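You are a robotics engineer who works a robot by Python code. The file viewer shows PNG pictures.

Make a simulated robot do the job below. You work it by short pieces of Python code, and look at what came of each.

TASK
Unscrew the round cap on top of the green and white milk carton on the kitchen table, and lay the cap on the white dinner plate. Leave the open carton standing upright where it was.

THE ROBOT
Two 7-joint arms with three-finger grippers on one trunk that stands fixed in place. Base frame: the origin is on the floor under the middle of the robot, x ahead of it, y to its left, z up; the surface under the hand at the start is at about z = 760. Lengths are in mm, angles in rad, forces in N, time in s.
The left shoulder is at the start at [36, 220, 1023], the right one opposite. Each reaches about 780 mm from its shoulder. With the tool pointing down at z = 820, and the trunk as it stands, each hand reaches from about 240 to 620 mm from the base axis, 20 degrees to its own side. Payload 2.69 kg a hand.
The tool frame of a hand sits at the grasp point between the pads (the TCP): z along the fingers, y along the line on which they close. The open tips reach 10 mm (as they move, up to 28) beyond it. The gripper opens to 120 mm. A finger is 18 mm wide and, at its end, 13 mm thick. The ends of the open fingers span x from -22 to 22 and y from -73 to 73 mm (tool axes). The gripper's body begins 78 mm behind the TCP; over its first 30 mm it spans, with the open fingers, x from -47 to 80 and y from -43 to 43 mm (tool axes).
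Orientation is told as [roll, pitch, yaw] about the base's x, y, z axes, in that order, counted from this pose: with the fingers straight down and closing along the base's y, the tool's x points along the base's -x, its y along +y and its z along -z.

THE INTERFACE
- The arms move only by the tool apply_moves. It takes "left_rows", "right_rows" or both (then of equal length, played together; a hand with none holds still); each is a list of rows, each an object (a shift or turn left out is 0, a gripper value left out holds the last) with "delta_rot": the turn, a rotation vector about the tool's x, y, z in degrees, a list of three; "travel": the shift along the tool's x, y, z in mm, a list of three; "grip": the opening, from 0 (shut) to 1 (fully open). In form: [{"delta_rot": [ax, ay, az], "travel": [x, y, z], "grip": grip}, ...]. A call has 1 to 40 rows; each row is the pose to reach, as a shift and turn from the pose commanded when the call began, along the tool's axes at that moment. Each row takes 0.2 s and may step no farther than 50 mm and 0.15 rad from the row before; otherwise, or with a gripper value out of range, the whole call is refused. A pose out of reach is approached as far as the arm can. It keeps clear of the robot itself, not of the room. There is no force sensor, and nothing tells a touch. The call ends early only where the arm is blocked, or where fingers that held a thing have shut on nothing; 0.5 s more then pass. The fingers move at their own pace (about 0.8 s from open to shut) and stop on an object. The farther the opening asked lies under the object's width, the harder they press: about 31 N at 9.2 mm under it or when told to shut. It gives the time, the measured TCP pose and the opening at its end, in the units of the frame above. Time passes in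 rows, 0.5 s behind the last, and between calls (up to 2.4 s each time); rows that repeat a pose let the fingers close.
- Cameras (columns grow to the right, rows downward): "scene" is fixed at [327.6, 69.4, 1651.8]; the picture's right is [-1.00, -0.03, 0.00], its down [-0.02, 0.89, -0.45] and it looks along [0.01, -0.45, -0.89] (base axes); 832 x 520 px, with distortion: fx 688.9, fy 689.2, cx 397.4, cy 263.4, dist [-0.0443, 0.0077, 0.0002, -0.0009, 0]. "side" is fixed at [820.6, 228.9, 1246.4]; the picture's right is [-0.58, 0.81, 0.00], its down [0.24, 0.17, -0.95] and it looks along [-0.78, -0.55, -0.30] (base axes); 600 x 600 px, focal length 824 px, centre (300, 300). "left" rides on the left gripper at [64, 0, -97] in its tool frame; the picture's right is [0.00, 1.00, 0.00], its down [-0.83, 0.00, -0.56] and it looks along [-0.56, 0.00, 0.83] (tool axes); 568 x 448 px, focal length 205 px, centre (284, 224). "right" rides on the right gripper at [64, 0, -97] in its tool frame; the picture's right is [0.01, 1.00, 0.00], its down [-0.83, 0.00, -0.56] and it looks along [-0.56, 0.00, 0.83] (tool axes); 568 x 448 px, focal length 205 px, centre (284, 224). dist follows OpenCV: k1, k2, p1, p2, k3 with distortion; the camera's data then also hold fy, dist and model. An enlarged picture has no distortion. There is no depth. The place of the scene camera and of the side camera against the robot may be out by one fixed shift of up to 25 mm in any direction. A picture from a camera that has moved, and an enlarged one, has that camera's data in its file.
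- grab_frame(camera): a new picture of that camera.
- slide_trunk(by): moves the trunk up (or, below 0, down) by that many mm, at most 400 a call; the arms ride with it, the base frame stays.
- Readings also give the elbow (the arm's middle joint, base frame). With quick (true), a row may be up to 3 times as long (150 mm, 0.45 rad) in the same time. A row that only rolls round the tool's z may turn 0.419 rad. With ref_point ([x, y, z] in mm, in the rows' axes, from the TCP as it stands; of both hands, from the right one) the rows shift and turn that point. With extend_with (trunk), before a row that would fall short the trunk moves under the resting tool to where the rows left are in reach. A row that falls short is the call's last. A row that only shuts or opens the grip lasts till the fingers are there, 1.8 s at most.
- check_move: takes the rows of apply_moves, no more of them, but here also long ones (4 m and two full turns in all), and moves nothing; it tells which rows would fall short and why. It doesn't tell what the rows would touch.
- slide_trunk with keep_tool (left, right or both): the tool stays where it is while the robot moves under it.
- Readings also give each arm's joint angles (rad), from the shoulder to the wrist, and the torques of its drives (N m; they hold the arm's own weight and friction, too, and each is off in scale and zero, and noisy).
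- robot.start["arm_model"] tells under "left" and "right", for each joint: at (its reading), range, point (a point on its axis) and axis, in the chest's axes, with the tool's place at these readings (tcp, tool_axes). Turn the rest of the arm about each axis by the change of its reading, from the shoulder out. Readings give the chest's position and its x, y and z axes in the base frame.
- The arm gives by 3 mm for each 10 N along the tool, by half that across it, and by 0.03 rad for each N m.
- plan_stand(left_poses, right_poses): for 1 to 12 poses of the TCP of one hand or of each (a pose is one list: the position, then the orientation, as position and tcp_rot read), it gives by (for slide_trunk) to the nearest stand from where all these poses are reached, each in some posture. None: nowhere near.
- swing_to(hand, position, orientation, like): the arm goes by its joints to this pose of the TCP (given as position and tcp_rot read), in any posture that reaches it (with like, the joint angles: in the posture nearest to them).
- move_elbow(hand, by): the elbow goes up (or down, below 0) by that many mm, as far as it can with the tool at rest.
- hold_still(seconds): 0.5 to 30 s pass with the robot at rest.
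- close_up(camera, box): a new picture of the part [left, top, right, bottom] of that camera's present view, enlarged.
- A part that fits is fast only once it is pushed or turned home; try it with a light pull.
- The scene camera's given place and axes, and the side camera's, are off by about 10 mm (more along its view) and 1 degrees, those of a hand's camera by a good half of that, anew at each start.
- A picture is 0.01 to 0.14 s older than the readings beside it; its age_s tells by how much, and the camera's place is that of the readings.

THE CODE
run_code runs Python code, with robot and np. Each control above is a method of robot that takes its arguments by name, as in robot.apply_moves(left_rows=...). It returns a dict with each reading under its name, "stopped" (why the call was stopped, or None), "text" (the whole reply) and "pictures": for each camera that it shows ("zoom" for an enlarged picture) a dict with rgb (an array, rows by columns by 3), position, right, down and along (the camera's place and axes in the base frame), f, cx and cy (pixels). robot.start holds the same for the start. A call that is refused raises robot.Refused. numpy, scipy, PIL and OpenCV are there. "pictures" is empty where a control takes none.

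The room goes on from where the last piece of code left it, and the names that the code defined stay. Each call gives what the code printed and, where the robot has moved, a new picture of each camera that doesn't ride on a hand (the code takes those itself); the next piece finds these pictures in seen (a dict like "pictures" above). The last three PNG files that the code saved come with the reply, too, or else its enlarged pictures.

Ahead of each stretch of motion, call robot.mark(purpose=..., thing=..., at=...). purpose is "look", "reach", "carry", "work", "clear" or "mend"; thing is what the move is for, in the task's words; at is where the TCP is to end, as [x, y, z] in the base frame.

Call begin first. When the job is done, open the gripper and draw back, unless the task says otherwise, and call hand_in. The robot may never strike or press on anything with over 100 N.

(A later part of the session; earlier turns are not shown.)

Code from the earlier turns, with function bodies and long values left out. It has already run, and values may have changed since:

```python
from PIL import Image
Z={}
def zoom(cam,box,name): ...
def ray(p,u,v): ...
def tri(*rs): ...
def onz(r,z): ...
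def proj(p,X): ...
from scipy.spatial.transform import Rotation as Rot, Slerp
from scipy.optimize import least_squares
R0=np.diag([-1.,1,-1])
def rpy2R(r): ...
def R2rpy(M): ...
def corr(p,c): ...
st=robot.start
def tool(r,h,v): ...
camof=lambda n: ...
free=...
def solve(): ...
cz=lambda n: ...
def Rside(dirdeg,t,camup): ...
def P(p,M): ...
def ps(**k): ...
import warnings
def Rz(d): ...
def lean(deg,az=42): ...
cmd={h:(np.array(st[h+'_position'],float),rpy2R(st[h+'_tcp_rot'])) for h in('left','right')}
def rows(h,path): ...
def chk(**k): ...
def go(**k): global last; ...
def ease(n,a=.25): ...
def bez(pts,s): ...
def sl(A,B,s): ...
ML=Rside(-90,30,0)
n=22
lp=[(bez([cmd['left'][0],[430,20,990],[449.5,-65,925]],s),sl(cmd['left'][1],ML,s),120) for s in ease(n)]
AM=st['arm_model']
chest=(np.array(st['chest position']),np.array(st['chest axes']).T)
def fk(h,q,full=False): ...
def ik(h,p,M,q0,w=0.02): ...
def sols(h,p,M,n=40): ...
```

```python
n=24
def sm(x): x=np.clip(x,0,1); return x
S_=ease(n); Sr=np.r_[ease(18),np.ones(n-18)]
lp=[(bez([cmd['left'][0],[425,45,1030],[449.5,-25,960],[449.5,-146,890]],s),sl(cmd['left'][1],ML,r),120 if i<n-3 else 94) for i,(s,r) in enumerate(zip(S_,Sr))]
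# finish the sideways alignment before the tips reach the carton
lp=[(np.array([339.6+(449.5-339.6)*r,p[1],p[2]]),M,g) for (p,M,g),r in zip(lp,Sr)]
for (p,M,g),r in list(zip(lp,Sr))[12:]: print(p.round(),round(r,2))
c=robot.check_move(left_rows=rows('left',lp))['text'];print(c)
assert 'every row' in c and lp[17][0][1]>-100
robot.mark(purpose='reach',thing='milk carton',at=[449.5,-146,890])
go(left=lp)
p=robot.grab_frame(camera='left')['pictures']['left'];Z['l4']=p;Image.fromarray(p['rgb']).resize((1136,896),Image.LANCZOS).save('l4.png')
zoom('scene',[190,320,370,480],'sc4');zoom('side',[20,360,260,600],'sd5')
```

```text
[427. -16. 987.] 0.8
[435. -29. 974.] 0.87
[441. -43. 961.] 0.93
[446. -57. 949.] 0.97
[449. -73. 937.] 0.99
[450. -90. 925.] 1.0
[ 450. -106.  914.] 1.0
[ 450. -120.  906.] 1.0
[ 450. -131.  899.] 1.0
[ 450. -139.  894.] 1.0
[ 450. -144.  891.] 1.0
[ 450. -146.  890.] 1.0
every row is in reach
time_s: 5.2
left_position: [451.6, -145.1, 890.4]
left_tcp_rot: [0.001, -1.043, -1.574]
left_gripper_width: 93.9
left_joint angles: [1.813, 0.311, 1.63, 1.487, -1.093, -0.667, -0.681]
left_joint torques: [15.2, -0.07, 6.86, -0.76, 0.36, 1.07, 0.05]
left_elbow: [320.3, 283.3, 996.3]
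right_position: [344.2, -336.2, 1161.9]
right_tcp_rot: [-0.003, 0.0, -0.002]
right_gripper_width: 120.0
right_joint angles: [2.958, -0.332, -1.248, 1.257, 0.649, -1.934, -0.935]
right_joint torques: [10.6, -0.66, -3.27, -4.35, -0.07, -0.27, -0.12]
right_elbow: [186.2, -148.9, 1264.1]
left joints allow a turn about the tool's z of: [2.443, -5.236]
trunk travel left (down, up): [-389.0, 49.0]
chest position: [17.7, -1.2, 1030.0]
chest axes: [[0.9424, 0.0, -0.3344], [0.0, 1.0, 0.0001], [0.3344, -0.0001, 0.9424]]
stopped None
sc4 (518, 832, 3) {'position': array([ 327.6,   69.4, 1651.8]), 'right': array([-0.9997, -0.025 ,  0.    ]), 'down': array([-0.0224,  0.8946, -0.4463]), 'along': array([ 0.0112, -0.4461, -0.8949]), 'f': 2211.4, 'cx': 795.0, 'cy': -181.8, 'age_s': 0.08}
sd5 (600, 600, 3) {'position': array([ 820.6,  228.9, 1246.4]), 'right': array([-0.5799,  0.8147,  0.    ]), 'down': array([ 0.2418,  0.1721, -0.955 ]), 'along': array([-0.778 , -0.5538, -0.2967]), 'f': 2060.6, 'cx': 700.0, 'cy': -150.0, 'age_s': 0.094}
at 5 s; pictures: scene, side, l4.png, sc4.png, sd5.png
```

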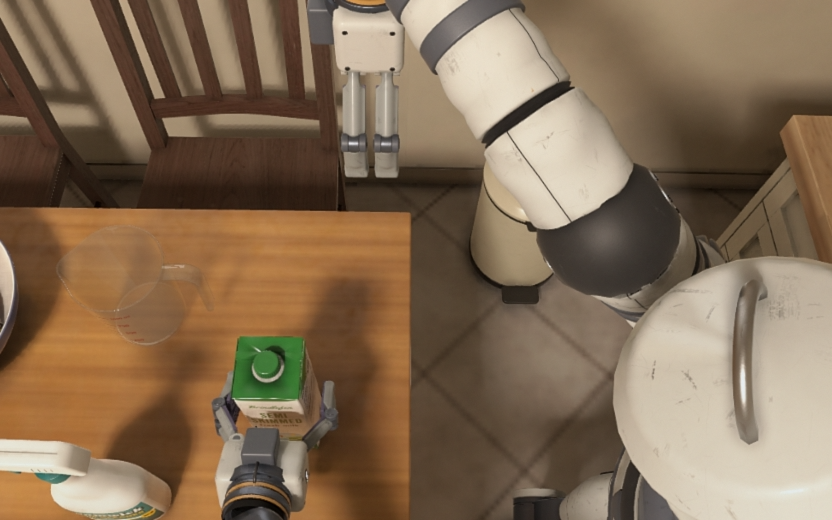

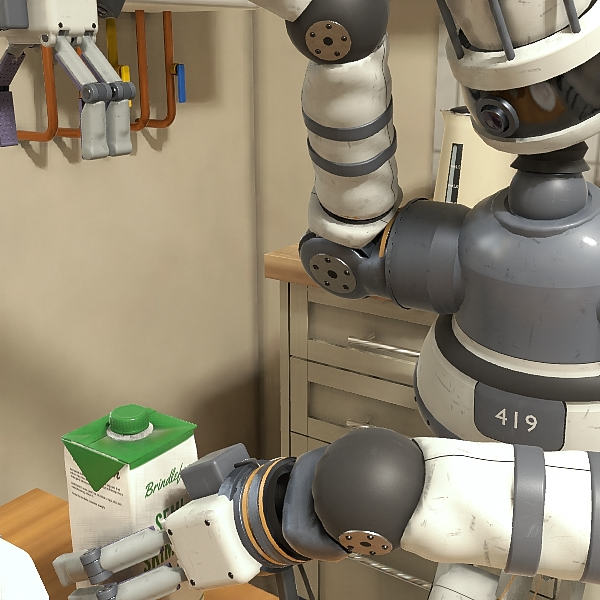

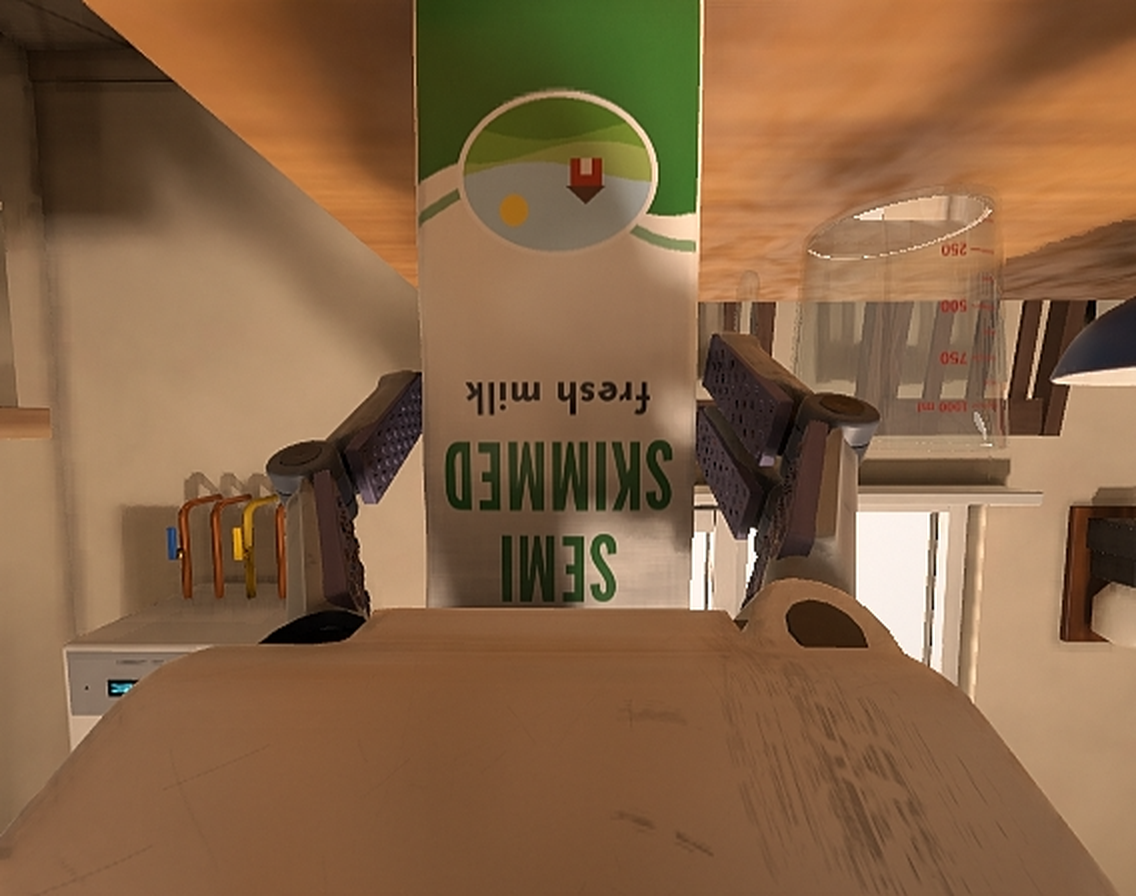

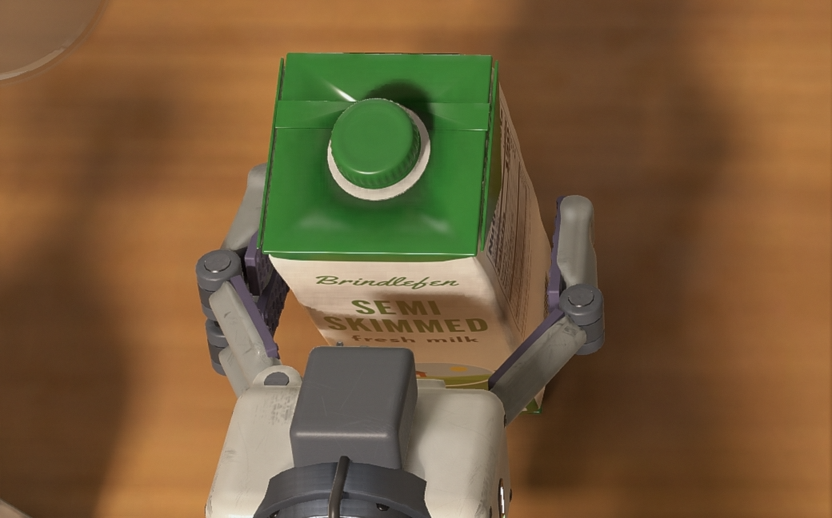

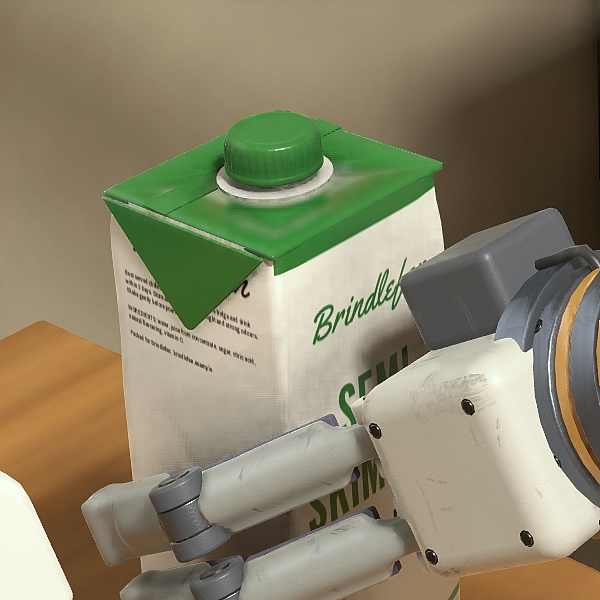

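```python
robot.mark(purpose='reach',thing='milk carton',at=[449.5,-146,890])
go(left=[(cmd['left'][0],ML,60)])
def plan_q(yaw,z=1062):
    q,e=ik('right',np.array([450.2,-152,z]),Rz(yaw)@R0,np.array([2.64,0.45,1.18,1.32,-0.94,-1.70,2.8])); return q,e
q1,e=plan_q(-115);print(q1.round(2),e)
q0=np.array(last['right_joint angles'])
for s in np.linspace(0,1,11):
    p,M,pts=fk('right',q0+(q1-q0)*s,True);print(p.round(),M[:,2].round(2),pts[3].round())
zoom('side',[20,360,260,600],'sd6')
```

```text
time_s: 6.2
left_position: [451.3, -145.1, 890.5]
left_tcp_rot: [0.006, -1.045, -1.58]
left_gripper_width: 68.0
left_joint angles: [1.813, 0.311, 1.63, 1.489, -1.093, -0.667, -0.681]
left_joint torques: [14.61, 0.68, 7.05, -1.11, 0.34, 1.14, 0.05]
left_elbow: [320.3, 283.3, 996.3]
right_position: [344.2, -336.1, 1161.9]
right_tcp_rot: [-0.001, 0.0, -0.002]
right_gripper_width: 120.0
right_joint angles: [2.958, -0.332, -1.248, 1.257, 0.649, -1.934, -0.935]
right_joint torques: [10.16, -1.06, -3.39, -4.7, 0.03, -0.22, 0.01]
right_elbow: [186.2, -148.9, 1264.1]
left joints allow a turn about the tool's z of: [2.443, -5.236]
trunk travel left (down, up): [-389.0, 49.0]
chest position: [17.6, -1.1, 1030.0]
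chest axes: [[0.9424, 0.0, -0.3344], [0.0, 1.0, 0.0], [0.3344, 0.0, 0.9424]]
stopped None
[ 2.67  0.41  1.22  1.21 -0.93 -1.79  2.76] 1.4939585907947095e-05
[ 345. -337. 1161.] [-0. -0. -1.] [ 187. -151. 1265.]
[ 353. -329. 1111.] [-0.21  0.06 -0.98] [ 201. -169. 1260.]
[ 357. -317. 1069.] [-0.38  0.07 -0.92] [ 214. -186. 1254.]
[ 360. -301. 1036.] [-0.51  0.04 -0.86] [ 224. -202. 1247.]
[ 365. -282. 1012.] [-0.58 -0.02 -0.82] [ 233. -217. 1240.]
[ 373. -261.  995.] [-0.59 -0.09 -0.8 ] [ 240. -232. 1233.]
[ 384. -238.  986.] [-0.55 -0.15 -0.82] [ 245. -247. 1227.]
[ 398. -213.  987.] [-0.46 -0.18 -0.87] [ 248. -262. 1222.]
[ 415. -189. 1000.] [-0.33 -0.16 -0.93] [ 249. -277. 1216.]
[ 433. -167. 1024.] [-0.18 -0.1  -0.98] [ 248. -294. 1211.]
[ 450. -152. 1062.] [ 0. -0. -1.] [ 246. -312. 1206.]
sd6 (600, 600, 3) {'position': array([ 820.6,  228.9, 1246.4]), 'right': array([-0.5799,  0.8147,  0.    ]), 'down': array([ 0.2418,  0.1721, -0.955 ]), 'along': array([-0.778 , -0.5538, -0.2967]), 'f': 2060.6, 'cx': 700.0, 'cy': -150.0, 'age_s': 0.097}
at 6 s; pictures: scene, side, sd6.png
```

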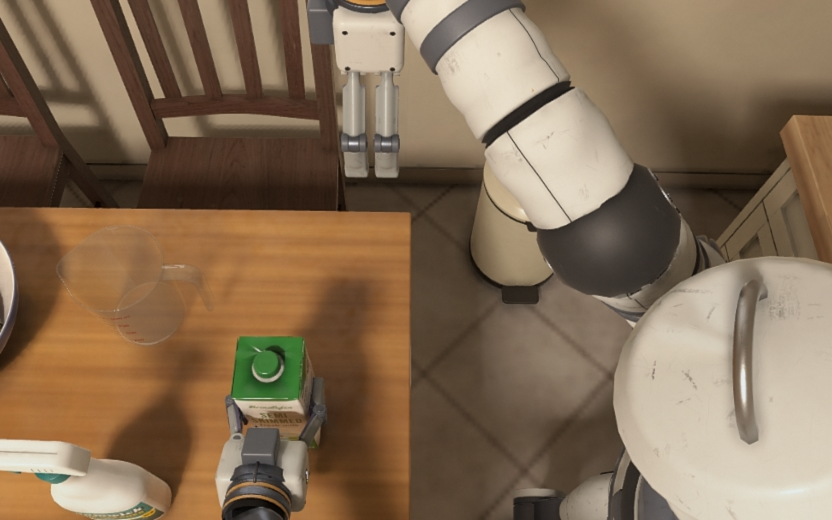

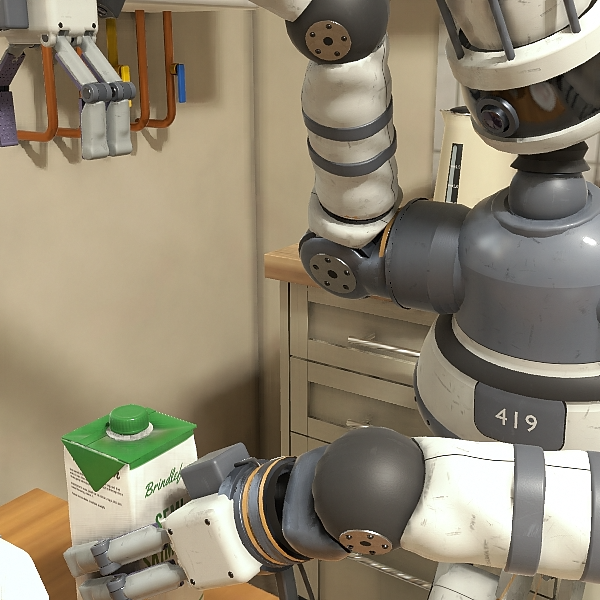

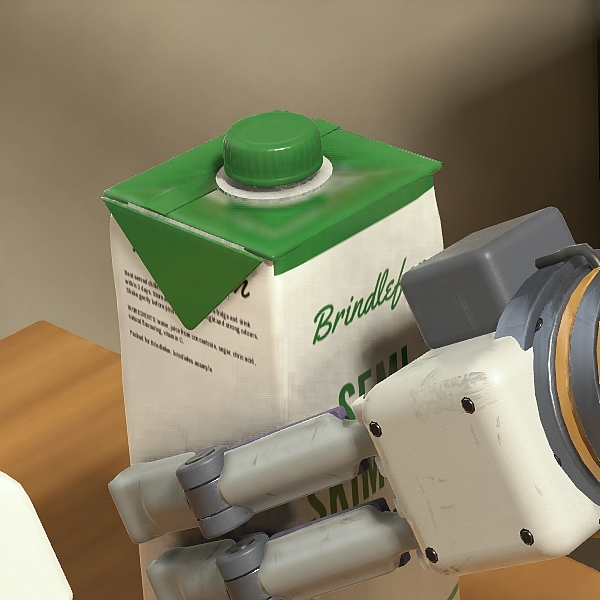

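```python
for z in (1100,1115,1130):
    q1,e=ik('right',np.array([445,-157,z]),Rz(-120)@R0,np.array([2.75,0.4,1.1,1.32,-0.94,-1.70,2.8]));print(z,q1.round(2),round(e,3))
    tips=[];tc=[]
    for s in np.linspace(0,1,41):
        p,M=fk('right',q0+(q1-q0)*s);tc.append(p)
        for v in ([22,73,10],[-22,73,10],[9,-73,10],[-9,-73,10],[80,0,-78]): tips.append(p+M@v)
    tips=np.array(tips);print(' min tcp',np.min(tc,0)[2].round(),'lowest tip',tips[tips[:,2].argmin()].round())
```

```text
1100 [ 2.75  0.35  1.14  1.08 -0.84 -1.86  2.76] 0.0
 min tcp 1019.0 lowest tip [ 449. -232.  971.]
1115 [ 2.76  0.32  1.15  1.01 -0.84 -1.91  2.74] 0.0
 min tcp 1030.0 lowest tip [ 449. -227.  983.]
1130 [ 2.76  0.29  1.16  0.92 -0.85 -1.96  2.7 ] 0.0
 min tcp 1042.0 lowest tip [ 450. -223.  995.]
at 6 s; pictures: none, as the robot has not moved
```

```python
def dbox(Pn,lo,hi): return np.linalg.norm(np.maximum(0,np.maximum(np.array(lo)-Pn,Pn-np.array(hi))),axis=1).min()
for end in ([445,-157,1115],[425,-190,1110],[415,-205,1105],[405,-220,1105]):
    q1,e=ik('right',np.array(end),Rz(-120)@R0,np.array([2.8,0.4,1.0,1.32,-0.8,-1.70,2.8]))
    tips=[];tc=[]
    for s in np.linspace(0,1,61):
        p,M=fk('right',q0+(q1-q0)*s);tc.append(p)
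        for v in ([22,73,10],[-22,73,10],[9,-73,10],[-9,-73,10],[80,0,-78],[22,78,-35],[-22,78,-35],[0,-78,-35]): tips.append(p+M@v)
    tips=np.array(tips);print(end,q1.round(2),round(e,2),' min tcp',np.min(tc,0)[2].round(),'clear',dbox(tips,[414,-187,760],[486,-60,998]).round())
```

```text
[445, -157, 1115] [ 2.81  0.3   1.04  1.01 -0.76 -1.87  2.69] 0.0  min tcp 1037.0 clear 0.0
[425, -190, 1110] [ 2.84  0.45  1.07  1.19 -0.81 -1.86  2.73] 0.0  min tcp 1026.0 clear 11.0
[415, -205, 1105] [ 2.87  0.51  1.05  1.27 -0.81 -1.85  2.74] 0.0  min tcp 1022.0 clear 23.0
[405, -220, 1105] [ 2.89  0.57  1.06  1.33 -0.83 -1.86  2.75] 0.0  min tcp 1021.0 clear 32.0
at 6 s; pictures: none, as the robot has not moved
```

```python
end=np.array([400,-228,1105.]); Y0=-120
q1,e=ik('right',end,Rz(Y0)@R0,np.array([2.8,0.4,1.08,1.32,-0.85,-1.70,2.8]));print(q1.round(2),e)
robot.mark(purpose='reach',thing='round cap of the milk carton',at=[450,-152,1034])
last=robot.swing_to(hand='right',position=list(end),orientation=[0,0,float(np.radians(Y0))],like=[float(v) for v in q1]);print(last['text'])
cmd['right']=(end,Rz(Y0)@R0)
assert last['stopped'] is None and np.linalg.norm(np.array(last['right_position'])-end)<6
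rp=[(bez([end,[447,-156,1095],[450,-152,1034]],s),Rz(Y0)@R0,120-76*min(1,s*1.3)) for s in ease(9)]
c=robot.check_move(right_rows=rows('right',rp))['text'];print(c)
assert 'every row' in c
go(right=rp)
zoom('side',[40,290,220,470],'sd7');zoom('right',[184,120,384,300],'r3');zoom('scene',[150,250,370,430],'sc5')
```

```text
[ 2.9   0.6   1.06  1.35 -0.83 -1.87  2.75] 3.56785752588528e-05
time_s: 10.1
left_position: [451.3, -145.1, 890.5]
left_tcp_rot: [0.005, -1.044, -1.58]
left_gripper_width: 68.0
left_joint angles: [1.817, 0.311, 1.63, 1.489, -1.093, -0.667, -0.679]
left_joint torques: [14.46, 0.79, 7.15, -1.22, 0.41, 1.0, -0.03]
left_elbow: [320.3, 283.3, 996.3]
right_position: [400.4, -227.3, 1104.3]
right_tcp_rot: [0.001, -0.002, -2.093]
right_gripper_width: 120.0
right_joint angles: [2.909, 0.597, 1.049, 1.351, -0.829, -1.861, 2.742]
right_joint torques: [11.56, -2.2, 4.33, -3.54, -0.02, -0.07, 0.0]
right_elbow: [185.1, -363.4, 1230.2]
trunk travel left (down, up): [-389.0, 49.0]
chest position: [17.8, -1.0, 1029.6]
chest axes: [[0.942, 0.0, -0.3355], [0.0, 1.0, -0.0001], [0.3355, 0.0001, 0.942]]
every row is in reach
time_s: 12.2
left_position: [451.4, -145.1, 890.5]
left_tcp_rot: [0.005, -1.044, -1.578]
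left_gripper_width: 68.0
left_joint angles: [1.822, 0.311, 1.63, 1.492, -1.094, -0.667, -0.675]
left_joint torques: [14.9, 0.27, 7.14, -1.54, 0.27, 1.14, 0.07]
left_elbow: [317.9, 285.7, 996.3]
right_position: [448.3, -153.5, 1033.0]
right_tcp_rot: [-0.002, 0.001, -2.096]
right_gripper_width: 43.4
right_joint angles: [2.738, 0.41, 1.026, 1.314, -0.824, -1.642, 2.815]
right_joint torques: [13.4, 0.0, 4.37, -4.21, -0.12, -0.11, -0.04]
right_elbow: [237.1, -312.0, 1213.3]
right joints allow a turn about the tool's z of: [0.349, -5.934]
trunk travel left (down, up): [-389.0, 49.0]
chest position: [17.7, 0.0, 1029.7]
chest axes: [[0.941, 0.0, -0.3383], [0.0, 1.0, 0.0], [0.3383, 0.0, 0.941]]
stopped None
sd7 (600, 600, 3) {'position': array([ 820.6,  228.9, 1246.4]), 'right': array([-0.5799,  0.8147,  0.    ]), 'down': array([ 0.2418,  0.1721, -0.955 ]), 'along': array([-0.778 , -0.5538, -0.2967]), 'f': 2747.5, 'cx': 866.7, 'cy': 33.3, 'age_s': 0.096}
r3 (448, 568, 3) {'position': array([ 481.7,  -98.4, 1130.8]), 'right': array([ 8.678e-01, -4.969e-01, -6.000e-04]), 'down': array([-0.4133, -0.7225,  0.5544]), 'along': array([-0.2759, -0.4809, -0.8322]), 'f': 509.2, 'cx': 284.0, 'cy': 258.8, 'age_s': 0.049}
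sc5 (518, 832, 3) {'position': array([ 327.6,   69.4, 1651.8]), 'right': array([-0.9997, -0.025 ,  0.    ]), 'down': array([-0.0224,  0.8946, -0.4463]), 'along': array([ 0.0112, -0.4461, -0.8949]), 'f': 1970.3, 'cx': 811.3, 'cy': 38.5, 'age_s': 0.082}
at 12 s; pictures: scene, side, sd7.png, r3.png, sc5.png
```

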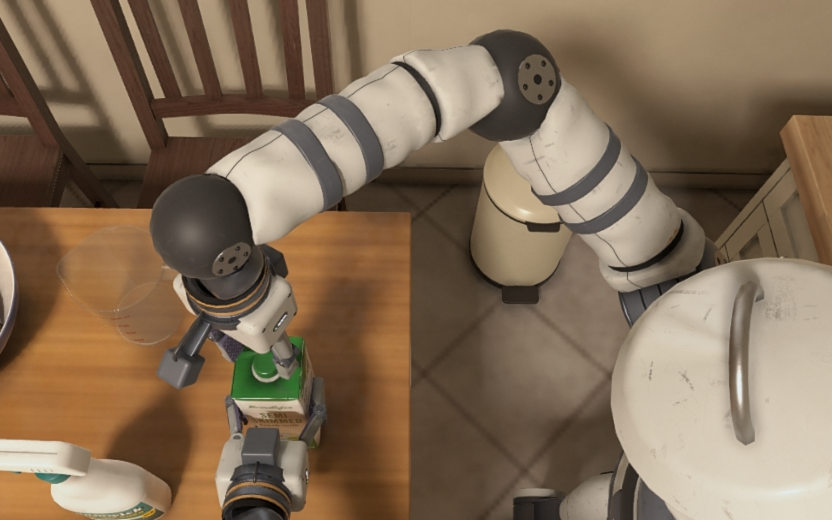

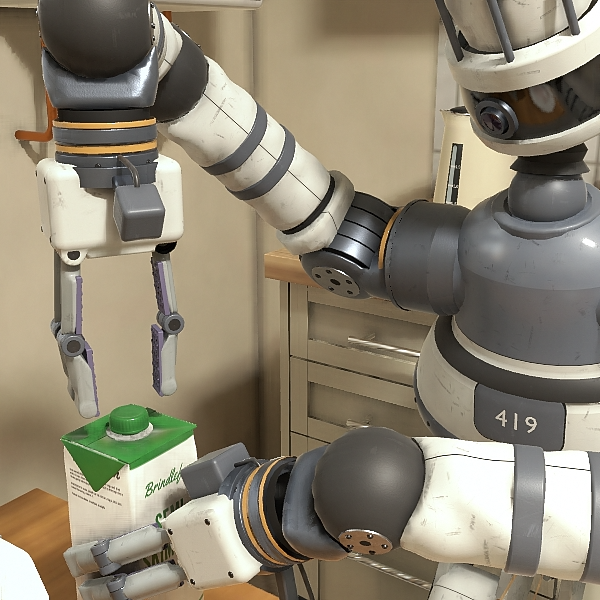

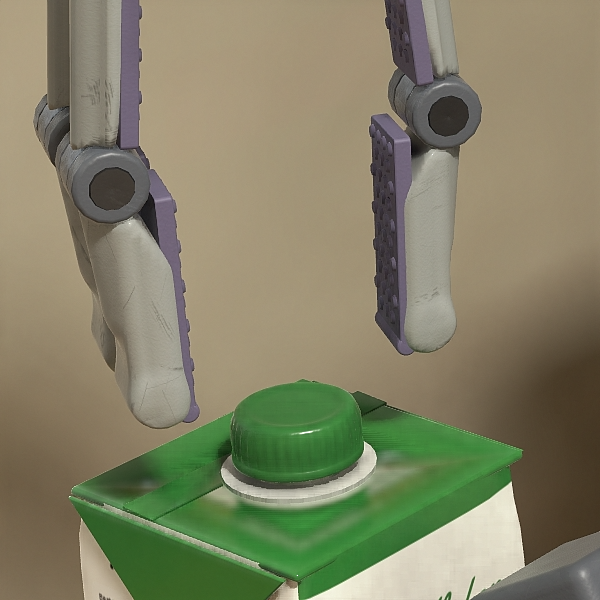

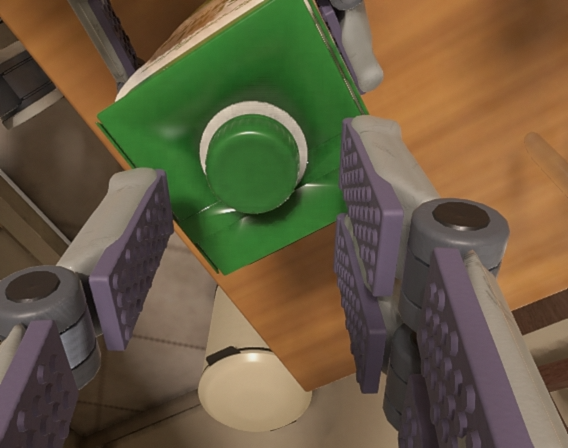

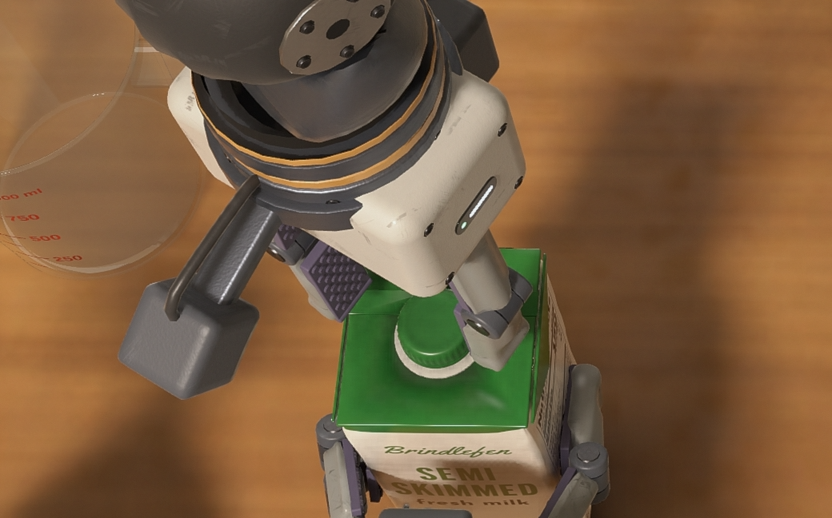

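```python
free['cap']+= [('r3',(251,172)),('sd7',(295,403))]
free['mp']+=[('r3',(98,122))];free['mm']+=[('r3',(224,274))]
free['tipA']=[('r3',(344,119)),('sd7',(198,419))]
free['tipB']=[('r3',(165,171)),('sd7',(399,354))]
free['tipC']=[('r3',(174,228)),('sd7',(375,320))]
C,X=solve()
Mr=rpy2R(last['right_tcp_rot']);pr=np.array(last['right_position'])
for k in ['cap','tipA','tipB','tipC']: print(k,(Mr.T@(X[k]-pr)).round(1))
# heights along the cap's front in the side picture
p=cz('sd1');c=X['cap'];h=p['position']-c;h[2]=0;h/=np.linalg.norm(h)
for z in (996,990,987,986,985,984,983,982,981): print(z,proj(p,[c[0]+13.7*h[0],c[1]+13.7*h[1],z]).round(),proj(p,[c[0]+16.2*h[0],c[1]+16.2*h[1],z]).round())
```

```text
cost 15.040898394796272 2.648190895659468 67
scene [5.59 4.31 3.05 0.72 0.68 0.48]
side [14.28  6.4  -2.91 -0.11  1.01  0.32]
left [ 1.32  5.66 -9.02 -0.19 -0.18 -0.34]
right [ 8.05 -0.36  4.65  0.25  0.18  0.66]
cap [ 450.9 -151.3  996. ] [0.7 0.8 1. ]
pp [ 483.5 -118.5  980.6] [0.8 0.8 1.1]
mp [ 417.2 -118.9  980.6] [0.7 0.6 0.9]
pm [ 483.7 -183.7  980.9] [0.7 0.9 1.1]
mm [ 417.6 -183.3  980.7] [0.7 0.8 1. ]
bmp [ 418.7 -118.4  759.4] [1.3 1.2 2.8]
bpp [ 483.6 -118.3  759.3] [1.3 1.2 2.8]
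bmm [ 418.  -184.3  760. ] [1.4 1.6 2.8]
tc [ 301.9 -470.7  759.3] [1.8 2.5 2.5]
plate [492.8 188.7 765.5] [ 6.1  7.5 11.4]
tipA [ 481.1 -146.4 1005.7] [0.6 0.8 1.1]
tipB [ 435.8 -135.3 1005.9] [0.8 0.7 1.1]
tipC [ 428.4 -149.3 1007.5] [0.9 0.9 1.2]
cap [ 3.1  1.2 37. ]
tipA [22.6 24.9 27.3]
tipB [  9.5 -19.9  27.2]
tipC [ -6.3 -19.3  25.5]
996 [296. 149.] [297. 155.]
990 [298. 179.] [299. 185.]
987 [299. 194.] [300. 200.]
986 [300. 199.] [300. 205.]
985 [300. 204.] [301. 210.]
984 [300. 208.] [301. 215.]
983 [301. 213.] [301. 220.]
982 [301. 218.] [302. 225.]
981 [302. 223.] [302. 229.]
at 12 s; pictures: none, as the robot has not moved
```

```python
a=cmd['right'][0];b=np.array([451.7,-150.2,1014.0])
robot.mark(purpose='reach',thing='round cap of the milk carton',at=[450.3,-151.3,1013])
go(right=[(a+(b-a)*s,Rz(Y0)@R0,None) for s in ease(4)])
zoom('side',[60,350,200,490],'sd8');zoom('right',[184,120,384,300],'r4')
```

```text
time_s: 13.3
left_position: [451.4, -145.1, 890.5]
left_tcp_rot: [0.005, -1.044, -1.58]
left_gripper_width: 68.0
left_joint angles: [1.822, 0.312, 1.63, 1.492, -1.094, -0.667, -0.675]
left_joint torques: [14.64, 0.52, 7.25, -1.29, 0.31, 1.2, 0.04]
left_elbow: [317.9, 285.7, 996.3]
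right_position: [452.2, -149.6, 1012.2]
right_tcp_rot: [-0.002, 0.001, -2.097]
right_gripper_width: 43.4
right_joint angles: [2.721, 0.415, 1.007, 1.36, -0.834, -1.587, 2.833]
right_joint torques: [13.31, 0.19, 4.39, -4.8, -0.11, -0.1, -0.09]
right_elbow: [240.5, -318.2, 1212.7]
right joints allow a turn about the tool's z of: [0.349, -5.934]
trunk travel left (down, up): [-389.0, 49.0]
chest position: [17.6, 0.0, 1029.7]
chest axes: [[0.941, 0.0, -0.3383], [0.0, 1.0, 0.0], [0.3383, 0.0, 0.941]]
stopped None
sd8 (600, 600, 3) {'position': array([ 820.6,  228.9, 1246.4]), 'right': array([-0.5799,  0.8147,  0.    ]), 'down': array([ 0.2418,  0.1721, -0.955 ]), 'along': array([-0.778 , -0.5538, -0.2967]), 'f': 3532.5, 'cx': 1028.6, 'cy': -214.3, 'age_s': 0.051}
r4 (448, 568, 3) {'position': array([ 483.6,  -96.5, 1110.5]), 'right': array([ 0.8674, -0.4974, -0.0016]), 'down': array([-0.4131, -0.7221,  0.5549]), 'along': array([-0.2772, -0.4807, -0.8319]), 'f': 509.2, 'cx': 284.0, 'cy': 258.8, 'age_s': 0.037}
at 13 s; pictures: scene, side, sd8.png, r4.png
```

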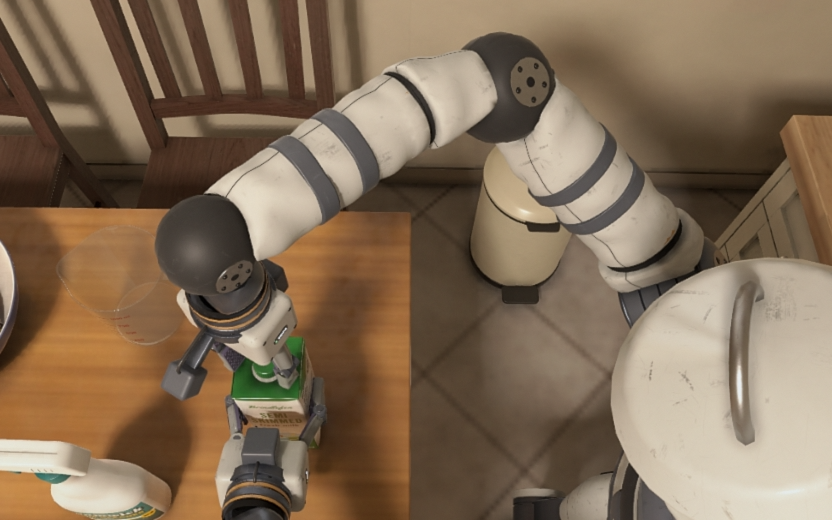

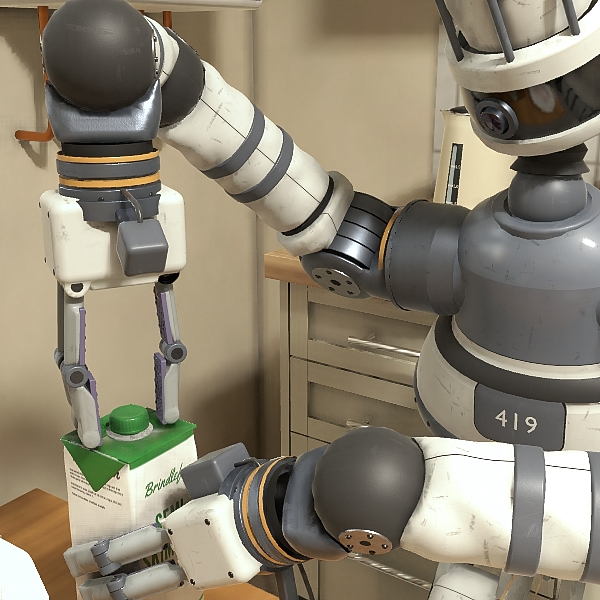

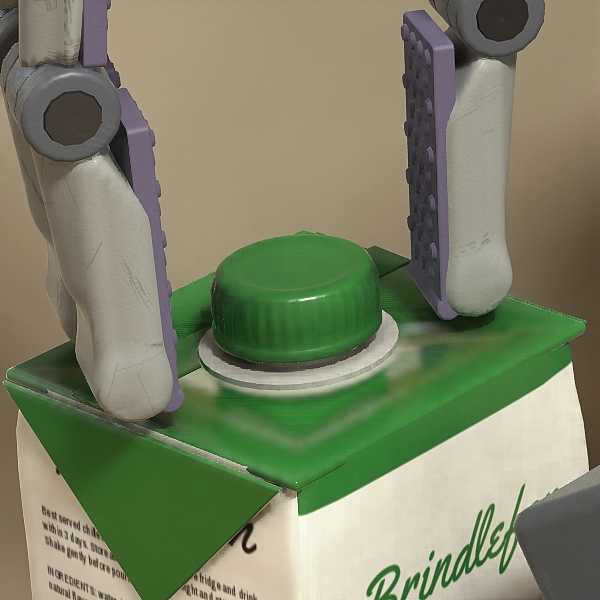

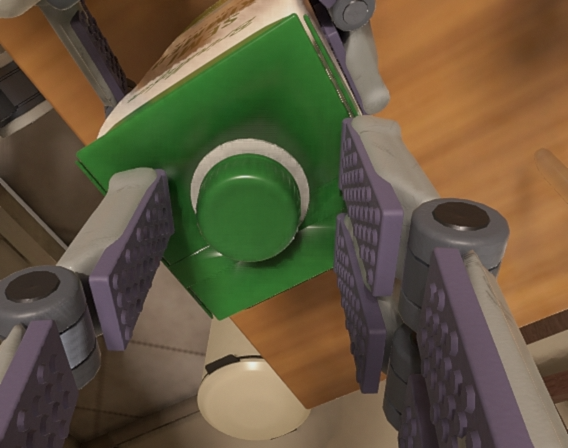

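```python
G=np.array([451.0,-150.6,1014.3])
robot.mark(purpose='reach',thing='round cap of the milk carton',at=list(G))
go(right=[(G,Rz(Y0)@R0,14)]*3)
zoom('side',[60,350,200,490],'sd9');zoom('right',[184,120,384,300],'r5')
def turn_rows(deg,rise,n):
    return [{'delta_rot':[0,0,float(-deg*s)],'travel':[0,0,float(-rise*s)]} for s in ease(n,.15)]
for n in (20,):
    try: print(robot.check_move(right_rows=turn_rows(325,2.5,n))['text'])
    except robot.Refused as e: print(e)
```

```text
time_s: 14.7
left_position: [451.9, -145.3, 890.6]
left_tcp_rot: [-0.002, -1.043, -1.572]
left_gripper_width: 68.0
left_joint angles: [1.82, 0.309, 1.632, 1.489, -1.093, -0.668, -0.675]
left_joint torques: [14.52, 0.39, 6.51, -0.15, 0.4, 0.63, -0.06]
left_elbow: [321.6, 280.2, 997.1]
right_position: [451.7, -149.2, 1012.1]
right_tcp_rot: [-0.006, 0.002, -2.095]
right_gripper_width: 26.3
right_joint angles: [2.721, 0.415, 1.007, 1.36, -0.831, -1.587, 2.833]
right_joint torques: [13.87, -0.21, 3.79, -4.69, -0.82, 0.08, -0.05]
right_elbow: [240.5, -318.2, 1212.7]
right joints allow a turn about the tool's z of: [0.349, -5.934]
trunk travel left (down, up): [-389.0, 49.0]
chest position: [17.6, 0.1, 1029.7]
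chest axes: [[0.941, 0.0, -0.3383], [0.0, 1.0, -0.0001], [0.3383, 0.0001, 0.941]]
stopped None
sd9 (600, 600, 3) {'position': array([ 820.6,  228.9, 1246.4]), 'right': array([-0.5799,  0.8147,  0.    ]), 'down': array([ 0.2418,  0.1721, -0.955 ]), 'along': array([-0.778 , -0.5538, -0.2967]), 'f': 3532.5, 'cx': 1028.6, 'cy': -214.3, 'age_s': 0.056}
r5 (448, 568, 3) {'position': array([ 483.5,  -93.7, 1109.9]), 'right': array([ 0.8681, -0.4964, -0.0051]), 'down': array([-0.4104, -0.7235,  0.555 ]), 'along': array([-0.2792, -0.4797, -0.8318]), 'f': 509.2, 'cx': 284.0, 'cy': 258.8, 'age_s': 0.042}
every row is in reach
at 15 s; pictures: scene, side, sd9.png, r5.png
```

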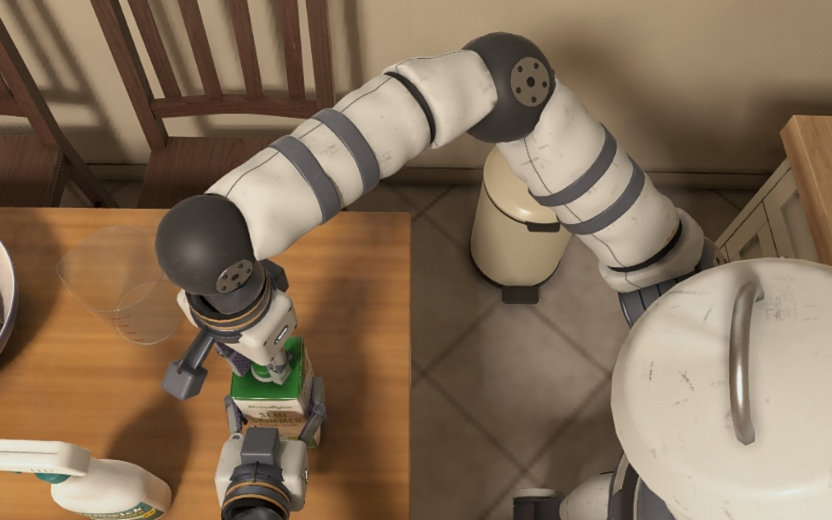

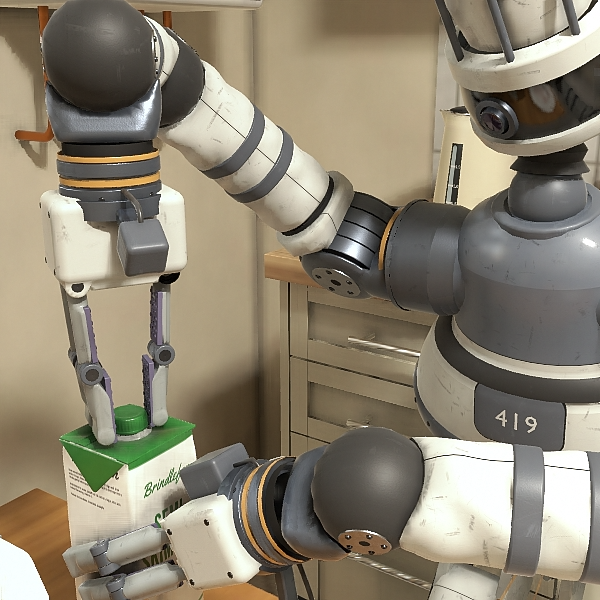

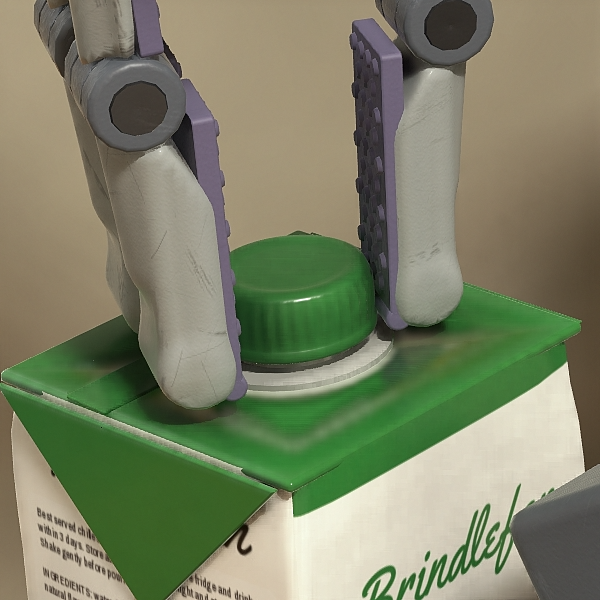

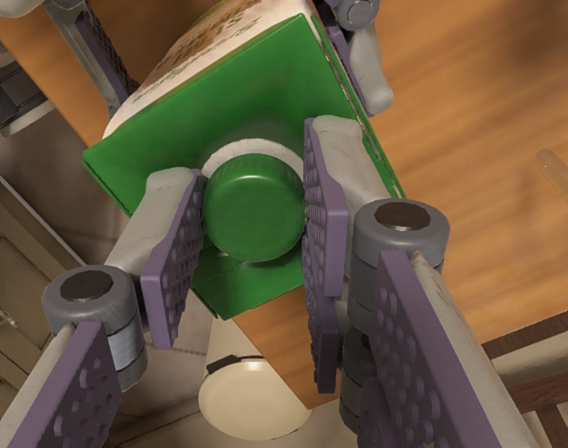

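```python
def turn(deg,rise,n):
    global last
    last=robot.apply_moves(right_rows=turn_rows(deg,rise,n))
    cmd['right']=(cmd['right'][0]+[0,0,rise],Rz(deg)@cmd['right'][1])
    print(last['text'],last['stopped'])
robot.mark(purpose='work',thing='round cap of the milk carton',at=[451,-150.6,1016.5])
turn(120,0.7,9)
zoom('side',[60,350,200,490],'sd10');zoom('right',[184,120,384,300],'r6')
```

```text
time_s: 16.9
left_position: [451.8, -145.2, 890.5]
left_tcp_rot: [-0.001, -1.046, -1.572]
left_gripper_width: 68.0
left_joint angles: [1.813, 0.309, 1.632, 1.485, -1.091, -0.667, -0.682]
left_joint torques: [14.5, -0.52, 6.77, 0.03, 0.55, 0.47, -0.09]
left_elbow: [321.6, 280.2, 997.1]
right_position: [449.7, -149.6, 1014.5]
right_tcp_rot: [-0.002, 0.0, 0.003]
right_gripper_width: 26.3
right_joint angles: [2.517, 0.49, 1.354, 1.363, -1.068, -1.759, 0.859]
right_joint torques: [13.47, -0.92, 5.35, -4.06, -0.89, 0.19, -0.12]
right_elbow: [262.2, -334.1, 1173.0]
right joints allow a turn about the tool's z of: [2.443, -3.84]
trunk travel left (down, up): [-389.0, 49.0]
chest position: [17.2, 0.2, 1030.1]
chest axes: [[0.9424, 0.0, -0.3346], [0.0, 1.0, 0.0], [0.3346, 0.0, 0.9424]] None
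sd10 (600, 600, 3) {'position': array([ 820.6,  228.9, 1246.4]), 'right': array([-0.5799,  0.8147,  0.    ]), 'down': array([ 0.2418,  0.1721, -0.955 ]), 'along': array([-0.778 , -0.5538, -0.2967]), 'f': 3532.5, 'cx': 1028.6, 'cy': -214.3, 'age_s': 0.064}
r6 (448, 568, 3) {'position': array([ 386.4, -151.3, 1112.1]), 'right': array([-9.3e-03,  1.0e+00, -9.0e-04]), 'down': array([0.8317, 0.0083, 0.5552]), 'along': array([ 0.5552,  0.0043, -0.8317]), 'f': 509.2, 'cx': 284.0, 'cy': 258.8, 'age_s': 0.051}
at 17 s; pictures: scene, side, sd10.png, r6.png
```

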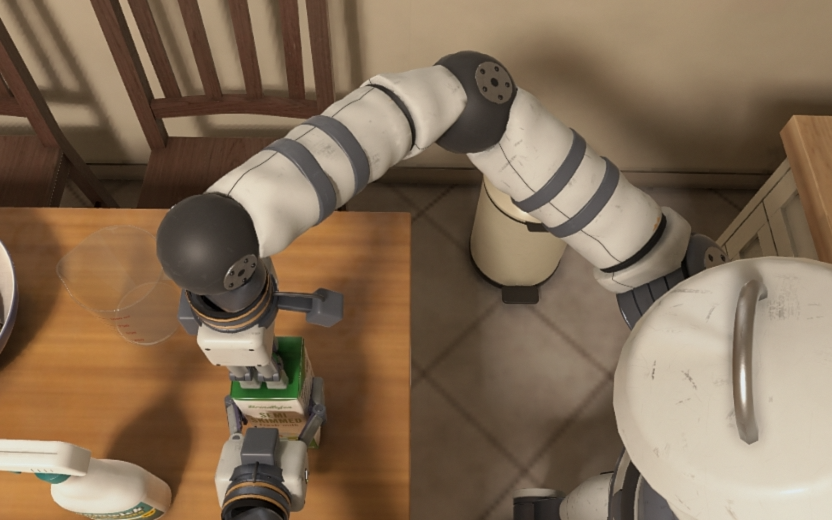

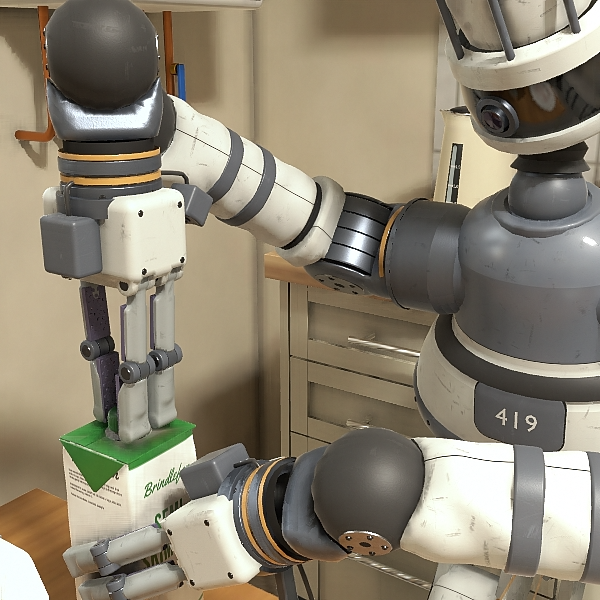

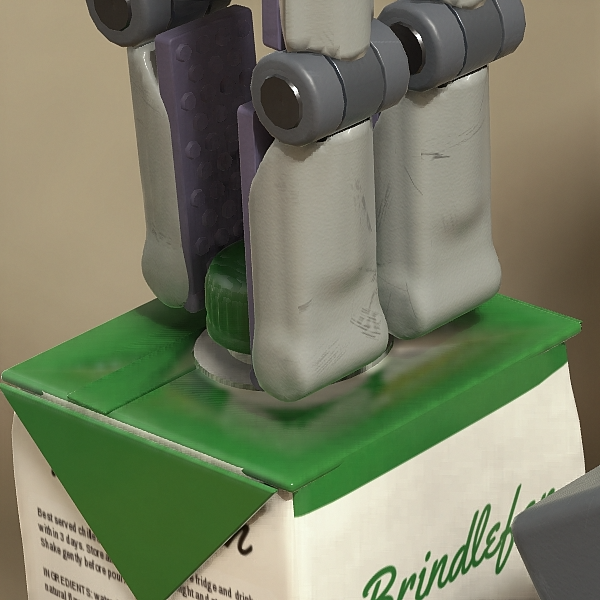

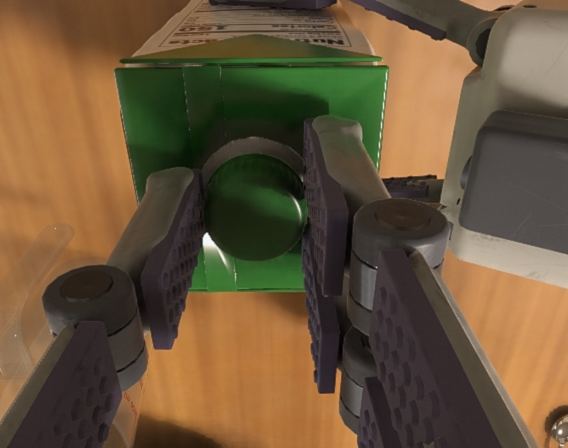

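```python
robot.mark(purpose='work',thing='round cap of the milk carton',at=[451,-150.6,1017.3])
turn(210,2.3,13)
zoom('side',[60,350,200,490],'sd11');zoom('right',[184,120,384,300],'r7')
```

```text
time_s: 19.9
left_position: [451.5, -145.2, 890.5]
left_tcp_rot: [0.004, -1.046, -1.577]
left_gripper_width: 68.0
left_joint angles: [1.819, 0.312, 1.63, 1.492, -1.094, -0.663, -0.675]
left_joint torques: [15.49, 0.67, 7.1, -1.11, 0.43, 1.09, 0.05]
left_elbow: [320.7, 284.0, 996.6]
right_position: [451.0, -150.4, 1017.7]
right_tcp_rot: [0.002, -0.001, -2.612]
right_gripper_width: 26.3
right_joint angles: [2.485, 0.492, 1.421, 1.358, -1.105, -1.798, -2.791]
right_joint torques: [13.71, -0.07, 5.41, -2.87, -0.11, -0.19, -0.05]
right_elbow: [267.9, -335.3, 1165.5]
right joints allow a turn about the tool's z of: [6.109, -0.175]
trunk travel left (down, up): [-389.0, 49.0]
chest position: [19.0, -0.9, 1029.8]
chest axes: [[0.9413, 0.0, -0.3376], [0.0, 1.0, 0.0], [0.3376, 0.0, 0.9413]] None
sd11 (600, 600, 3) {'position': array([ 820.6,  228.9, 1246.4]), 'right': array([-0.5799,  0.8147,  0.    ]), 'down': array([ 0.2418,  0.1721, -0.955 ]), 'along': array([-0.778 , -0.5538, -0.2967]), 'f': 3532.5, 'cx': 1028.6, 'cy': -214.3, 'age_s': 0.075}
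r7 (448, 568, 3) {'position': array([ 504.2, -118. , 1113.6]), 'right': array([ 5.089e-01, -8.608e-01,  8.000e-04]), 'down': array([-0.7159, -0.4227,  0.5557]), 'along': array([-0.478 , -0.2834, -0.8314]), 'f': 509.2, 'cx': 284.0, 'cy': 258.8, 'age_s': 0.028}
at 20 s; pictures: scene, side, sd11.png, r7.png
```

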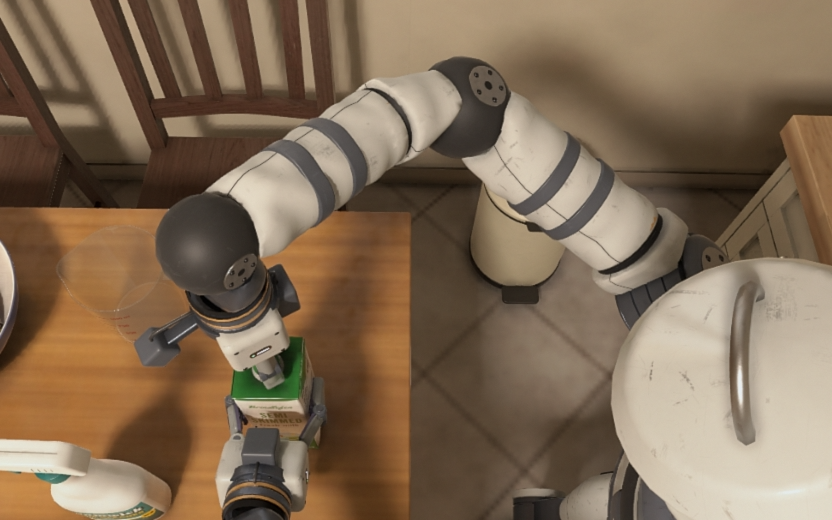

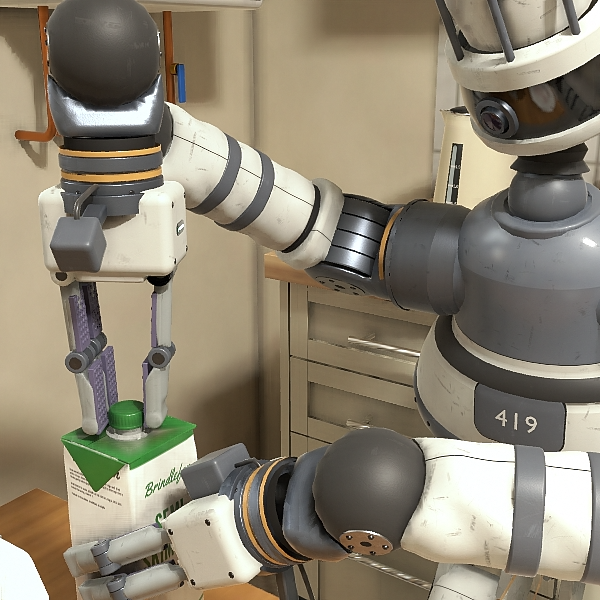

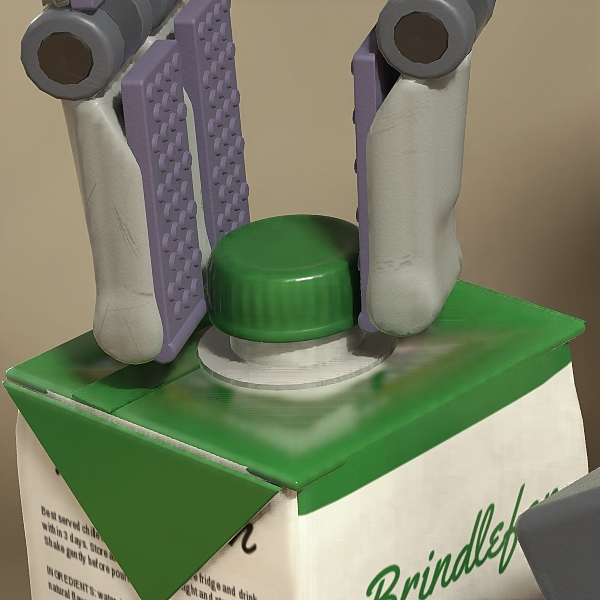

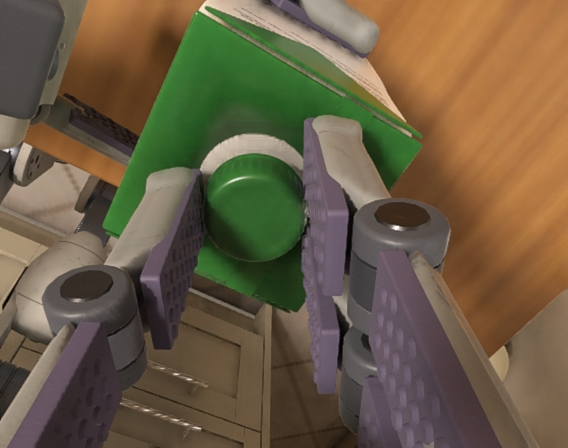

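```python
a,M=cmd['right']
robot.mark(purpose='work',thing='round cap of the milk carton',at=list(a+[0,0,4]))
go(right=[(a+[0,0,d],M,None) for d in (1.5,3,4)])
zoom('side',[60,350,200,490],'sd12')
```

```text
time_s: 20.8
left_position: [451.4, -145.1, 890.5]
left_tcp_rot: [0.004, -1.046, -1.577]
left_gripper_width: 68.0
left_joint angles: [1.819, 0.312, 1.63, 1.492, -1.094, -0.663, -0.675]
left_joint torques: [15.09, 0.28, 7.23, -1.08, 0.33, 1.15, 0.08]
left_elbow: [320.7, 284.0, 996.6]
right_position: [449.9, -150.6, 1022.5]
right_tcp_rot: [0.001, 0.0, -2.617]
right_gripper_width: 26.3
right_joint angles: [2.492, 0.487, 1.421, 1.344, -1.101, -1.806, -2.794]
right_joint torques: [14.51, -1.13, 5.23, -2.89, -0.05, -0.24, -0.11]
right_elbow: [264.9, -333.0, 1168.9]
right joints allow a turn about the tool's z of: [6.109, -0.175]
trunk travel left (down, up): [-389.0, 49.0]
chest position: [19.0, -0.9, 1029.8]
chest axes: [[0.9413, 0.0, -0.3376], [0.0, 1.0, 0.0], [0.3376, 0.0, 0.9413]]
stopped None
sd12 (600, 600, 3) {'position': array([ 820.6,  228.9, 1246.4]), 'right': array([-0.5799,  0.8147,  0.    ]), 'down': array([ 0.2418,  0.1721, -0.955 ]), 'along': array([-0.778 , -0.5538, -0.2967]), 'f': 3532.5, 'cx': 1028.6, 'cy': -214.3, 'age_s': 0.062}
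at 21 s; pictures: scene, side, sd12.png
```

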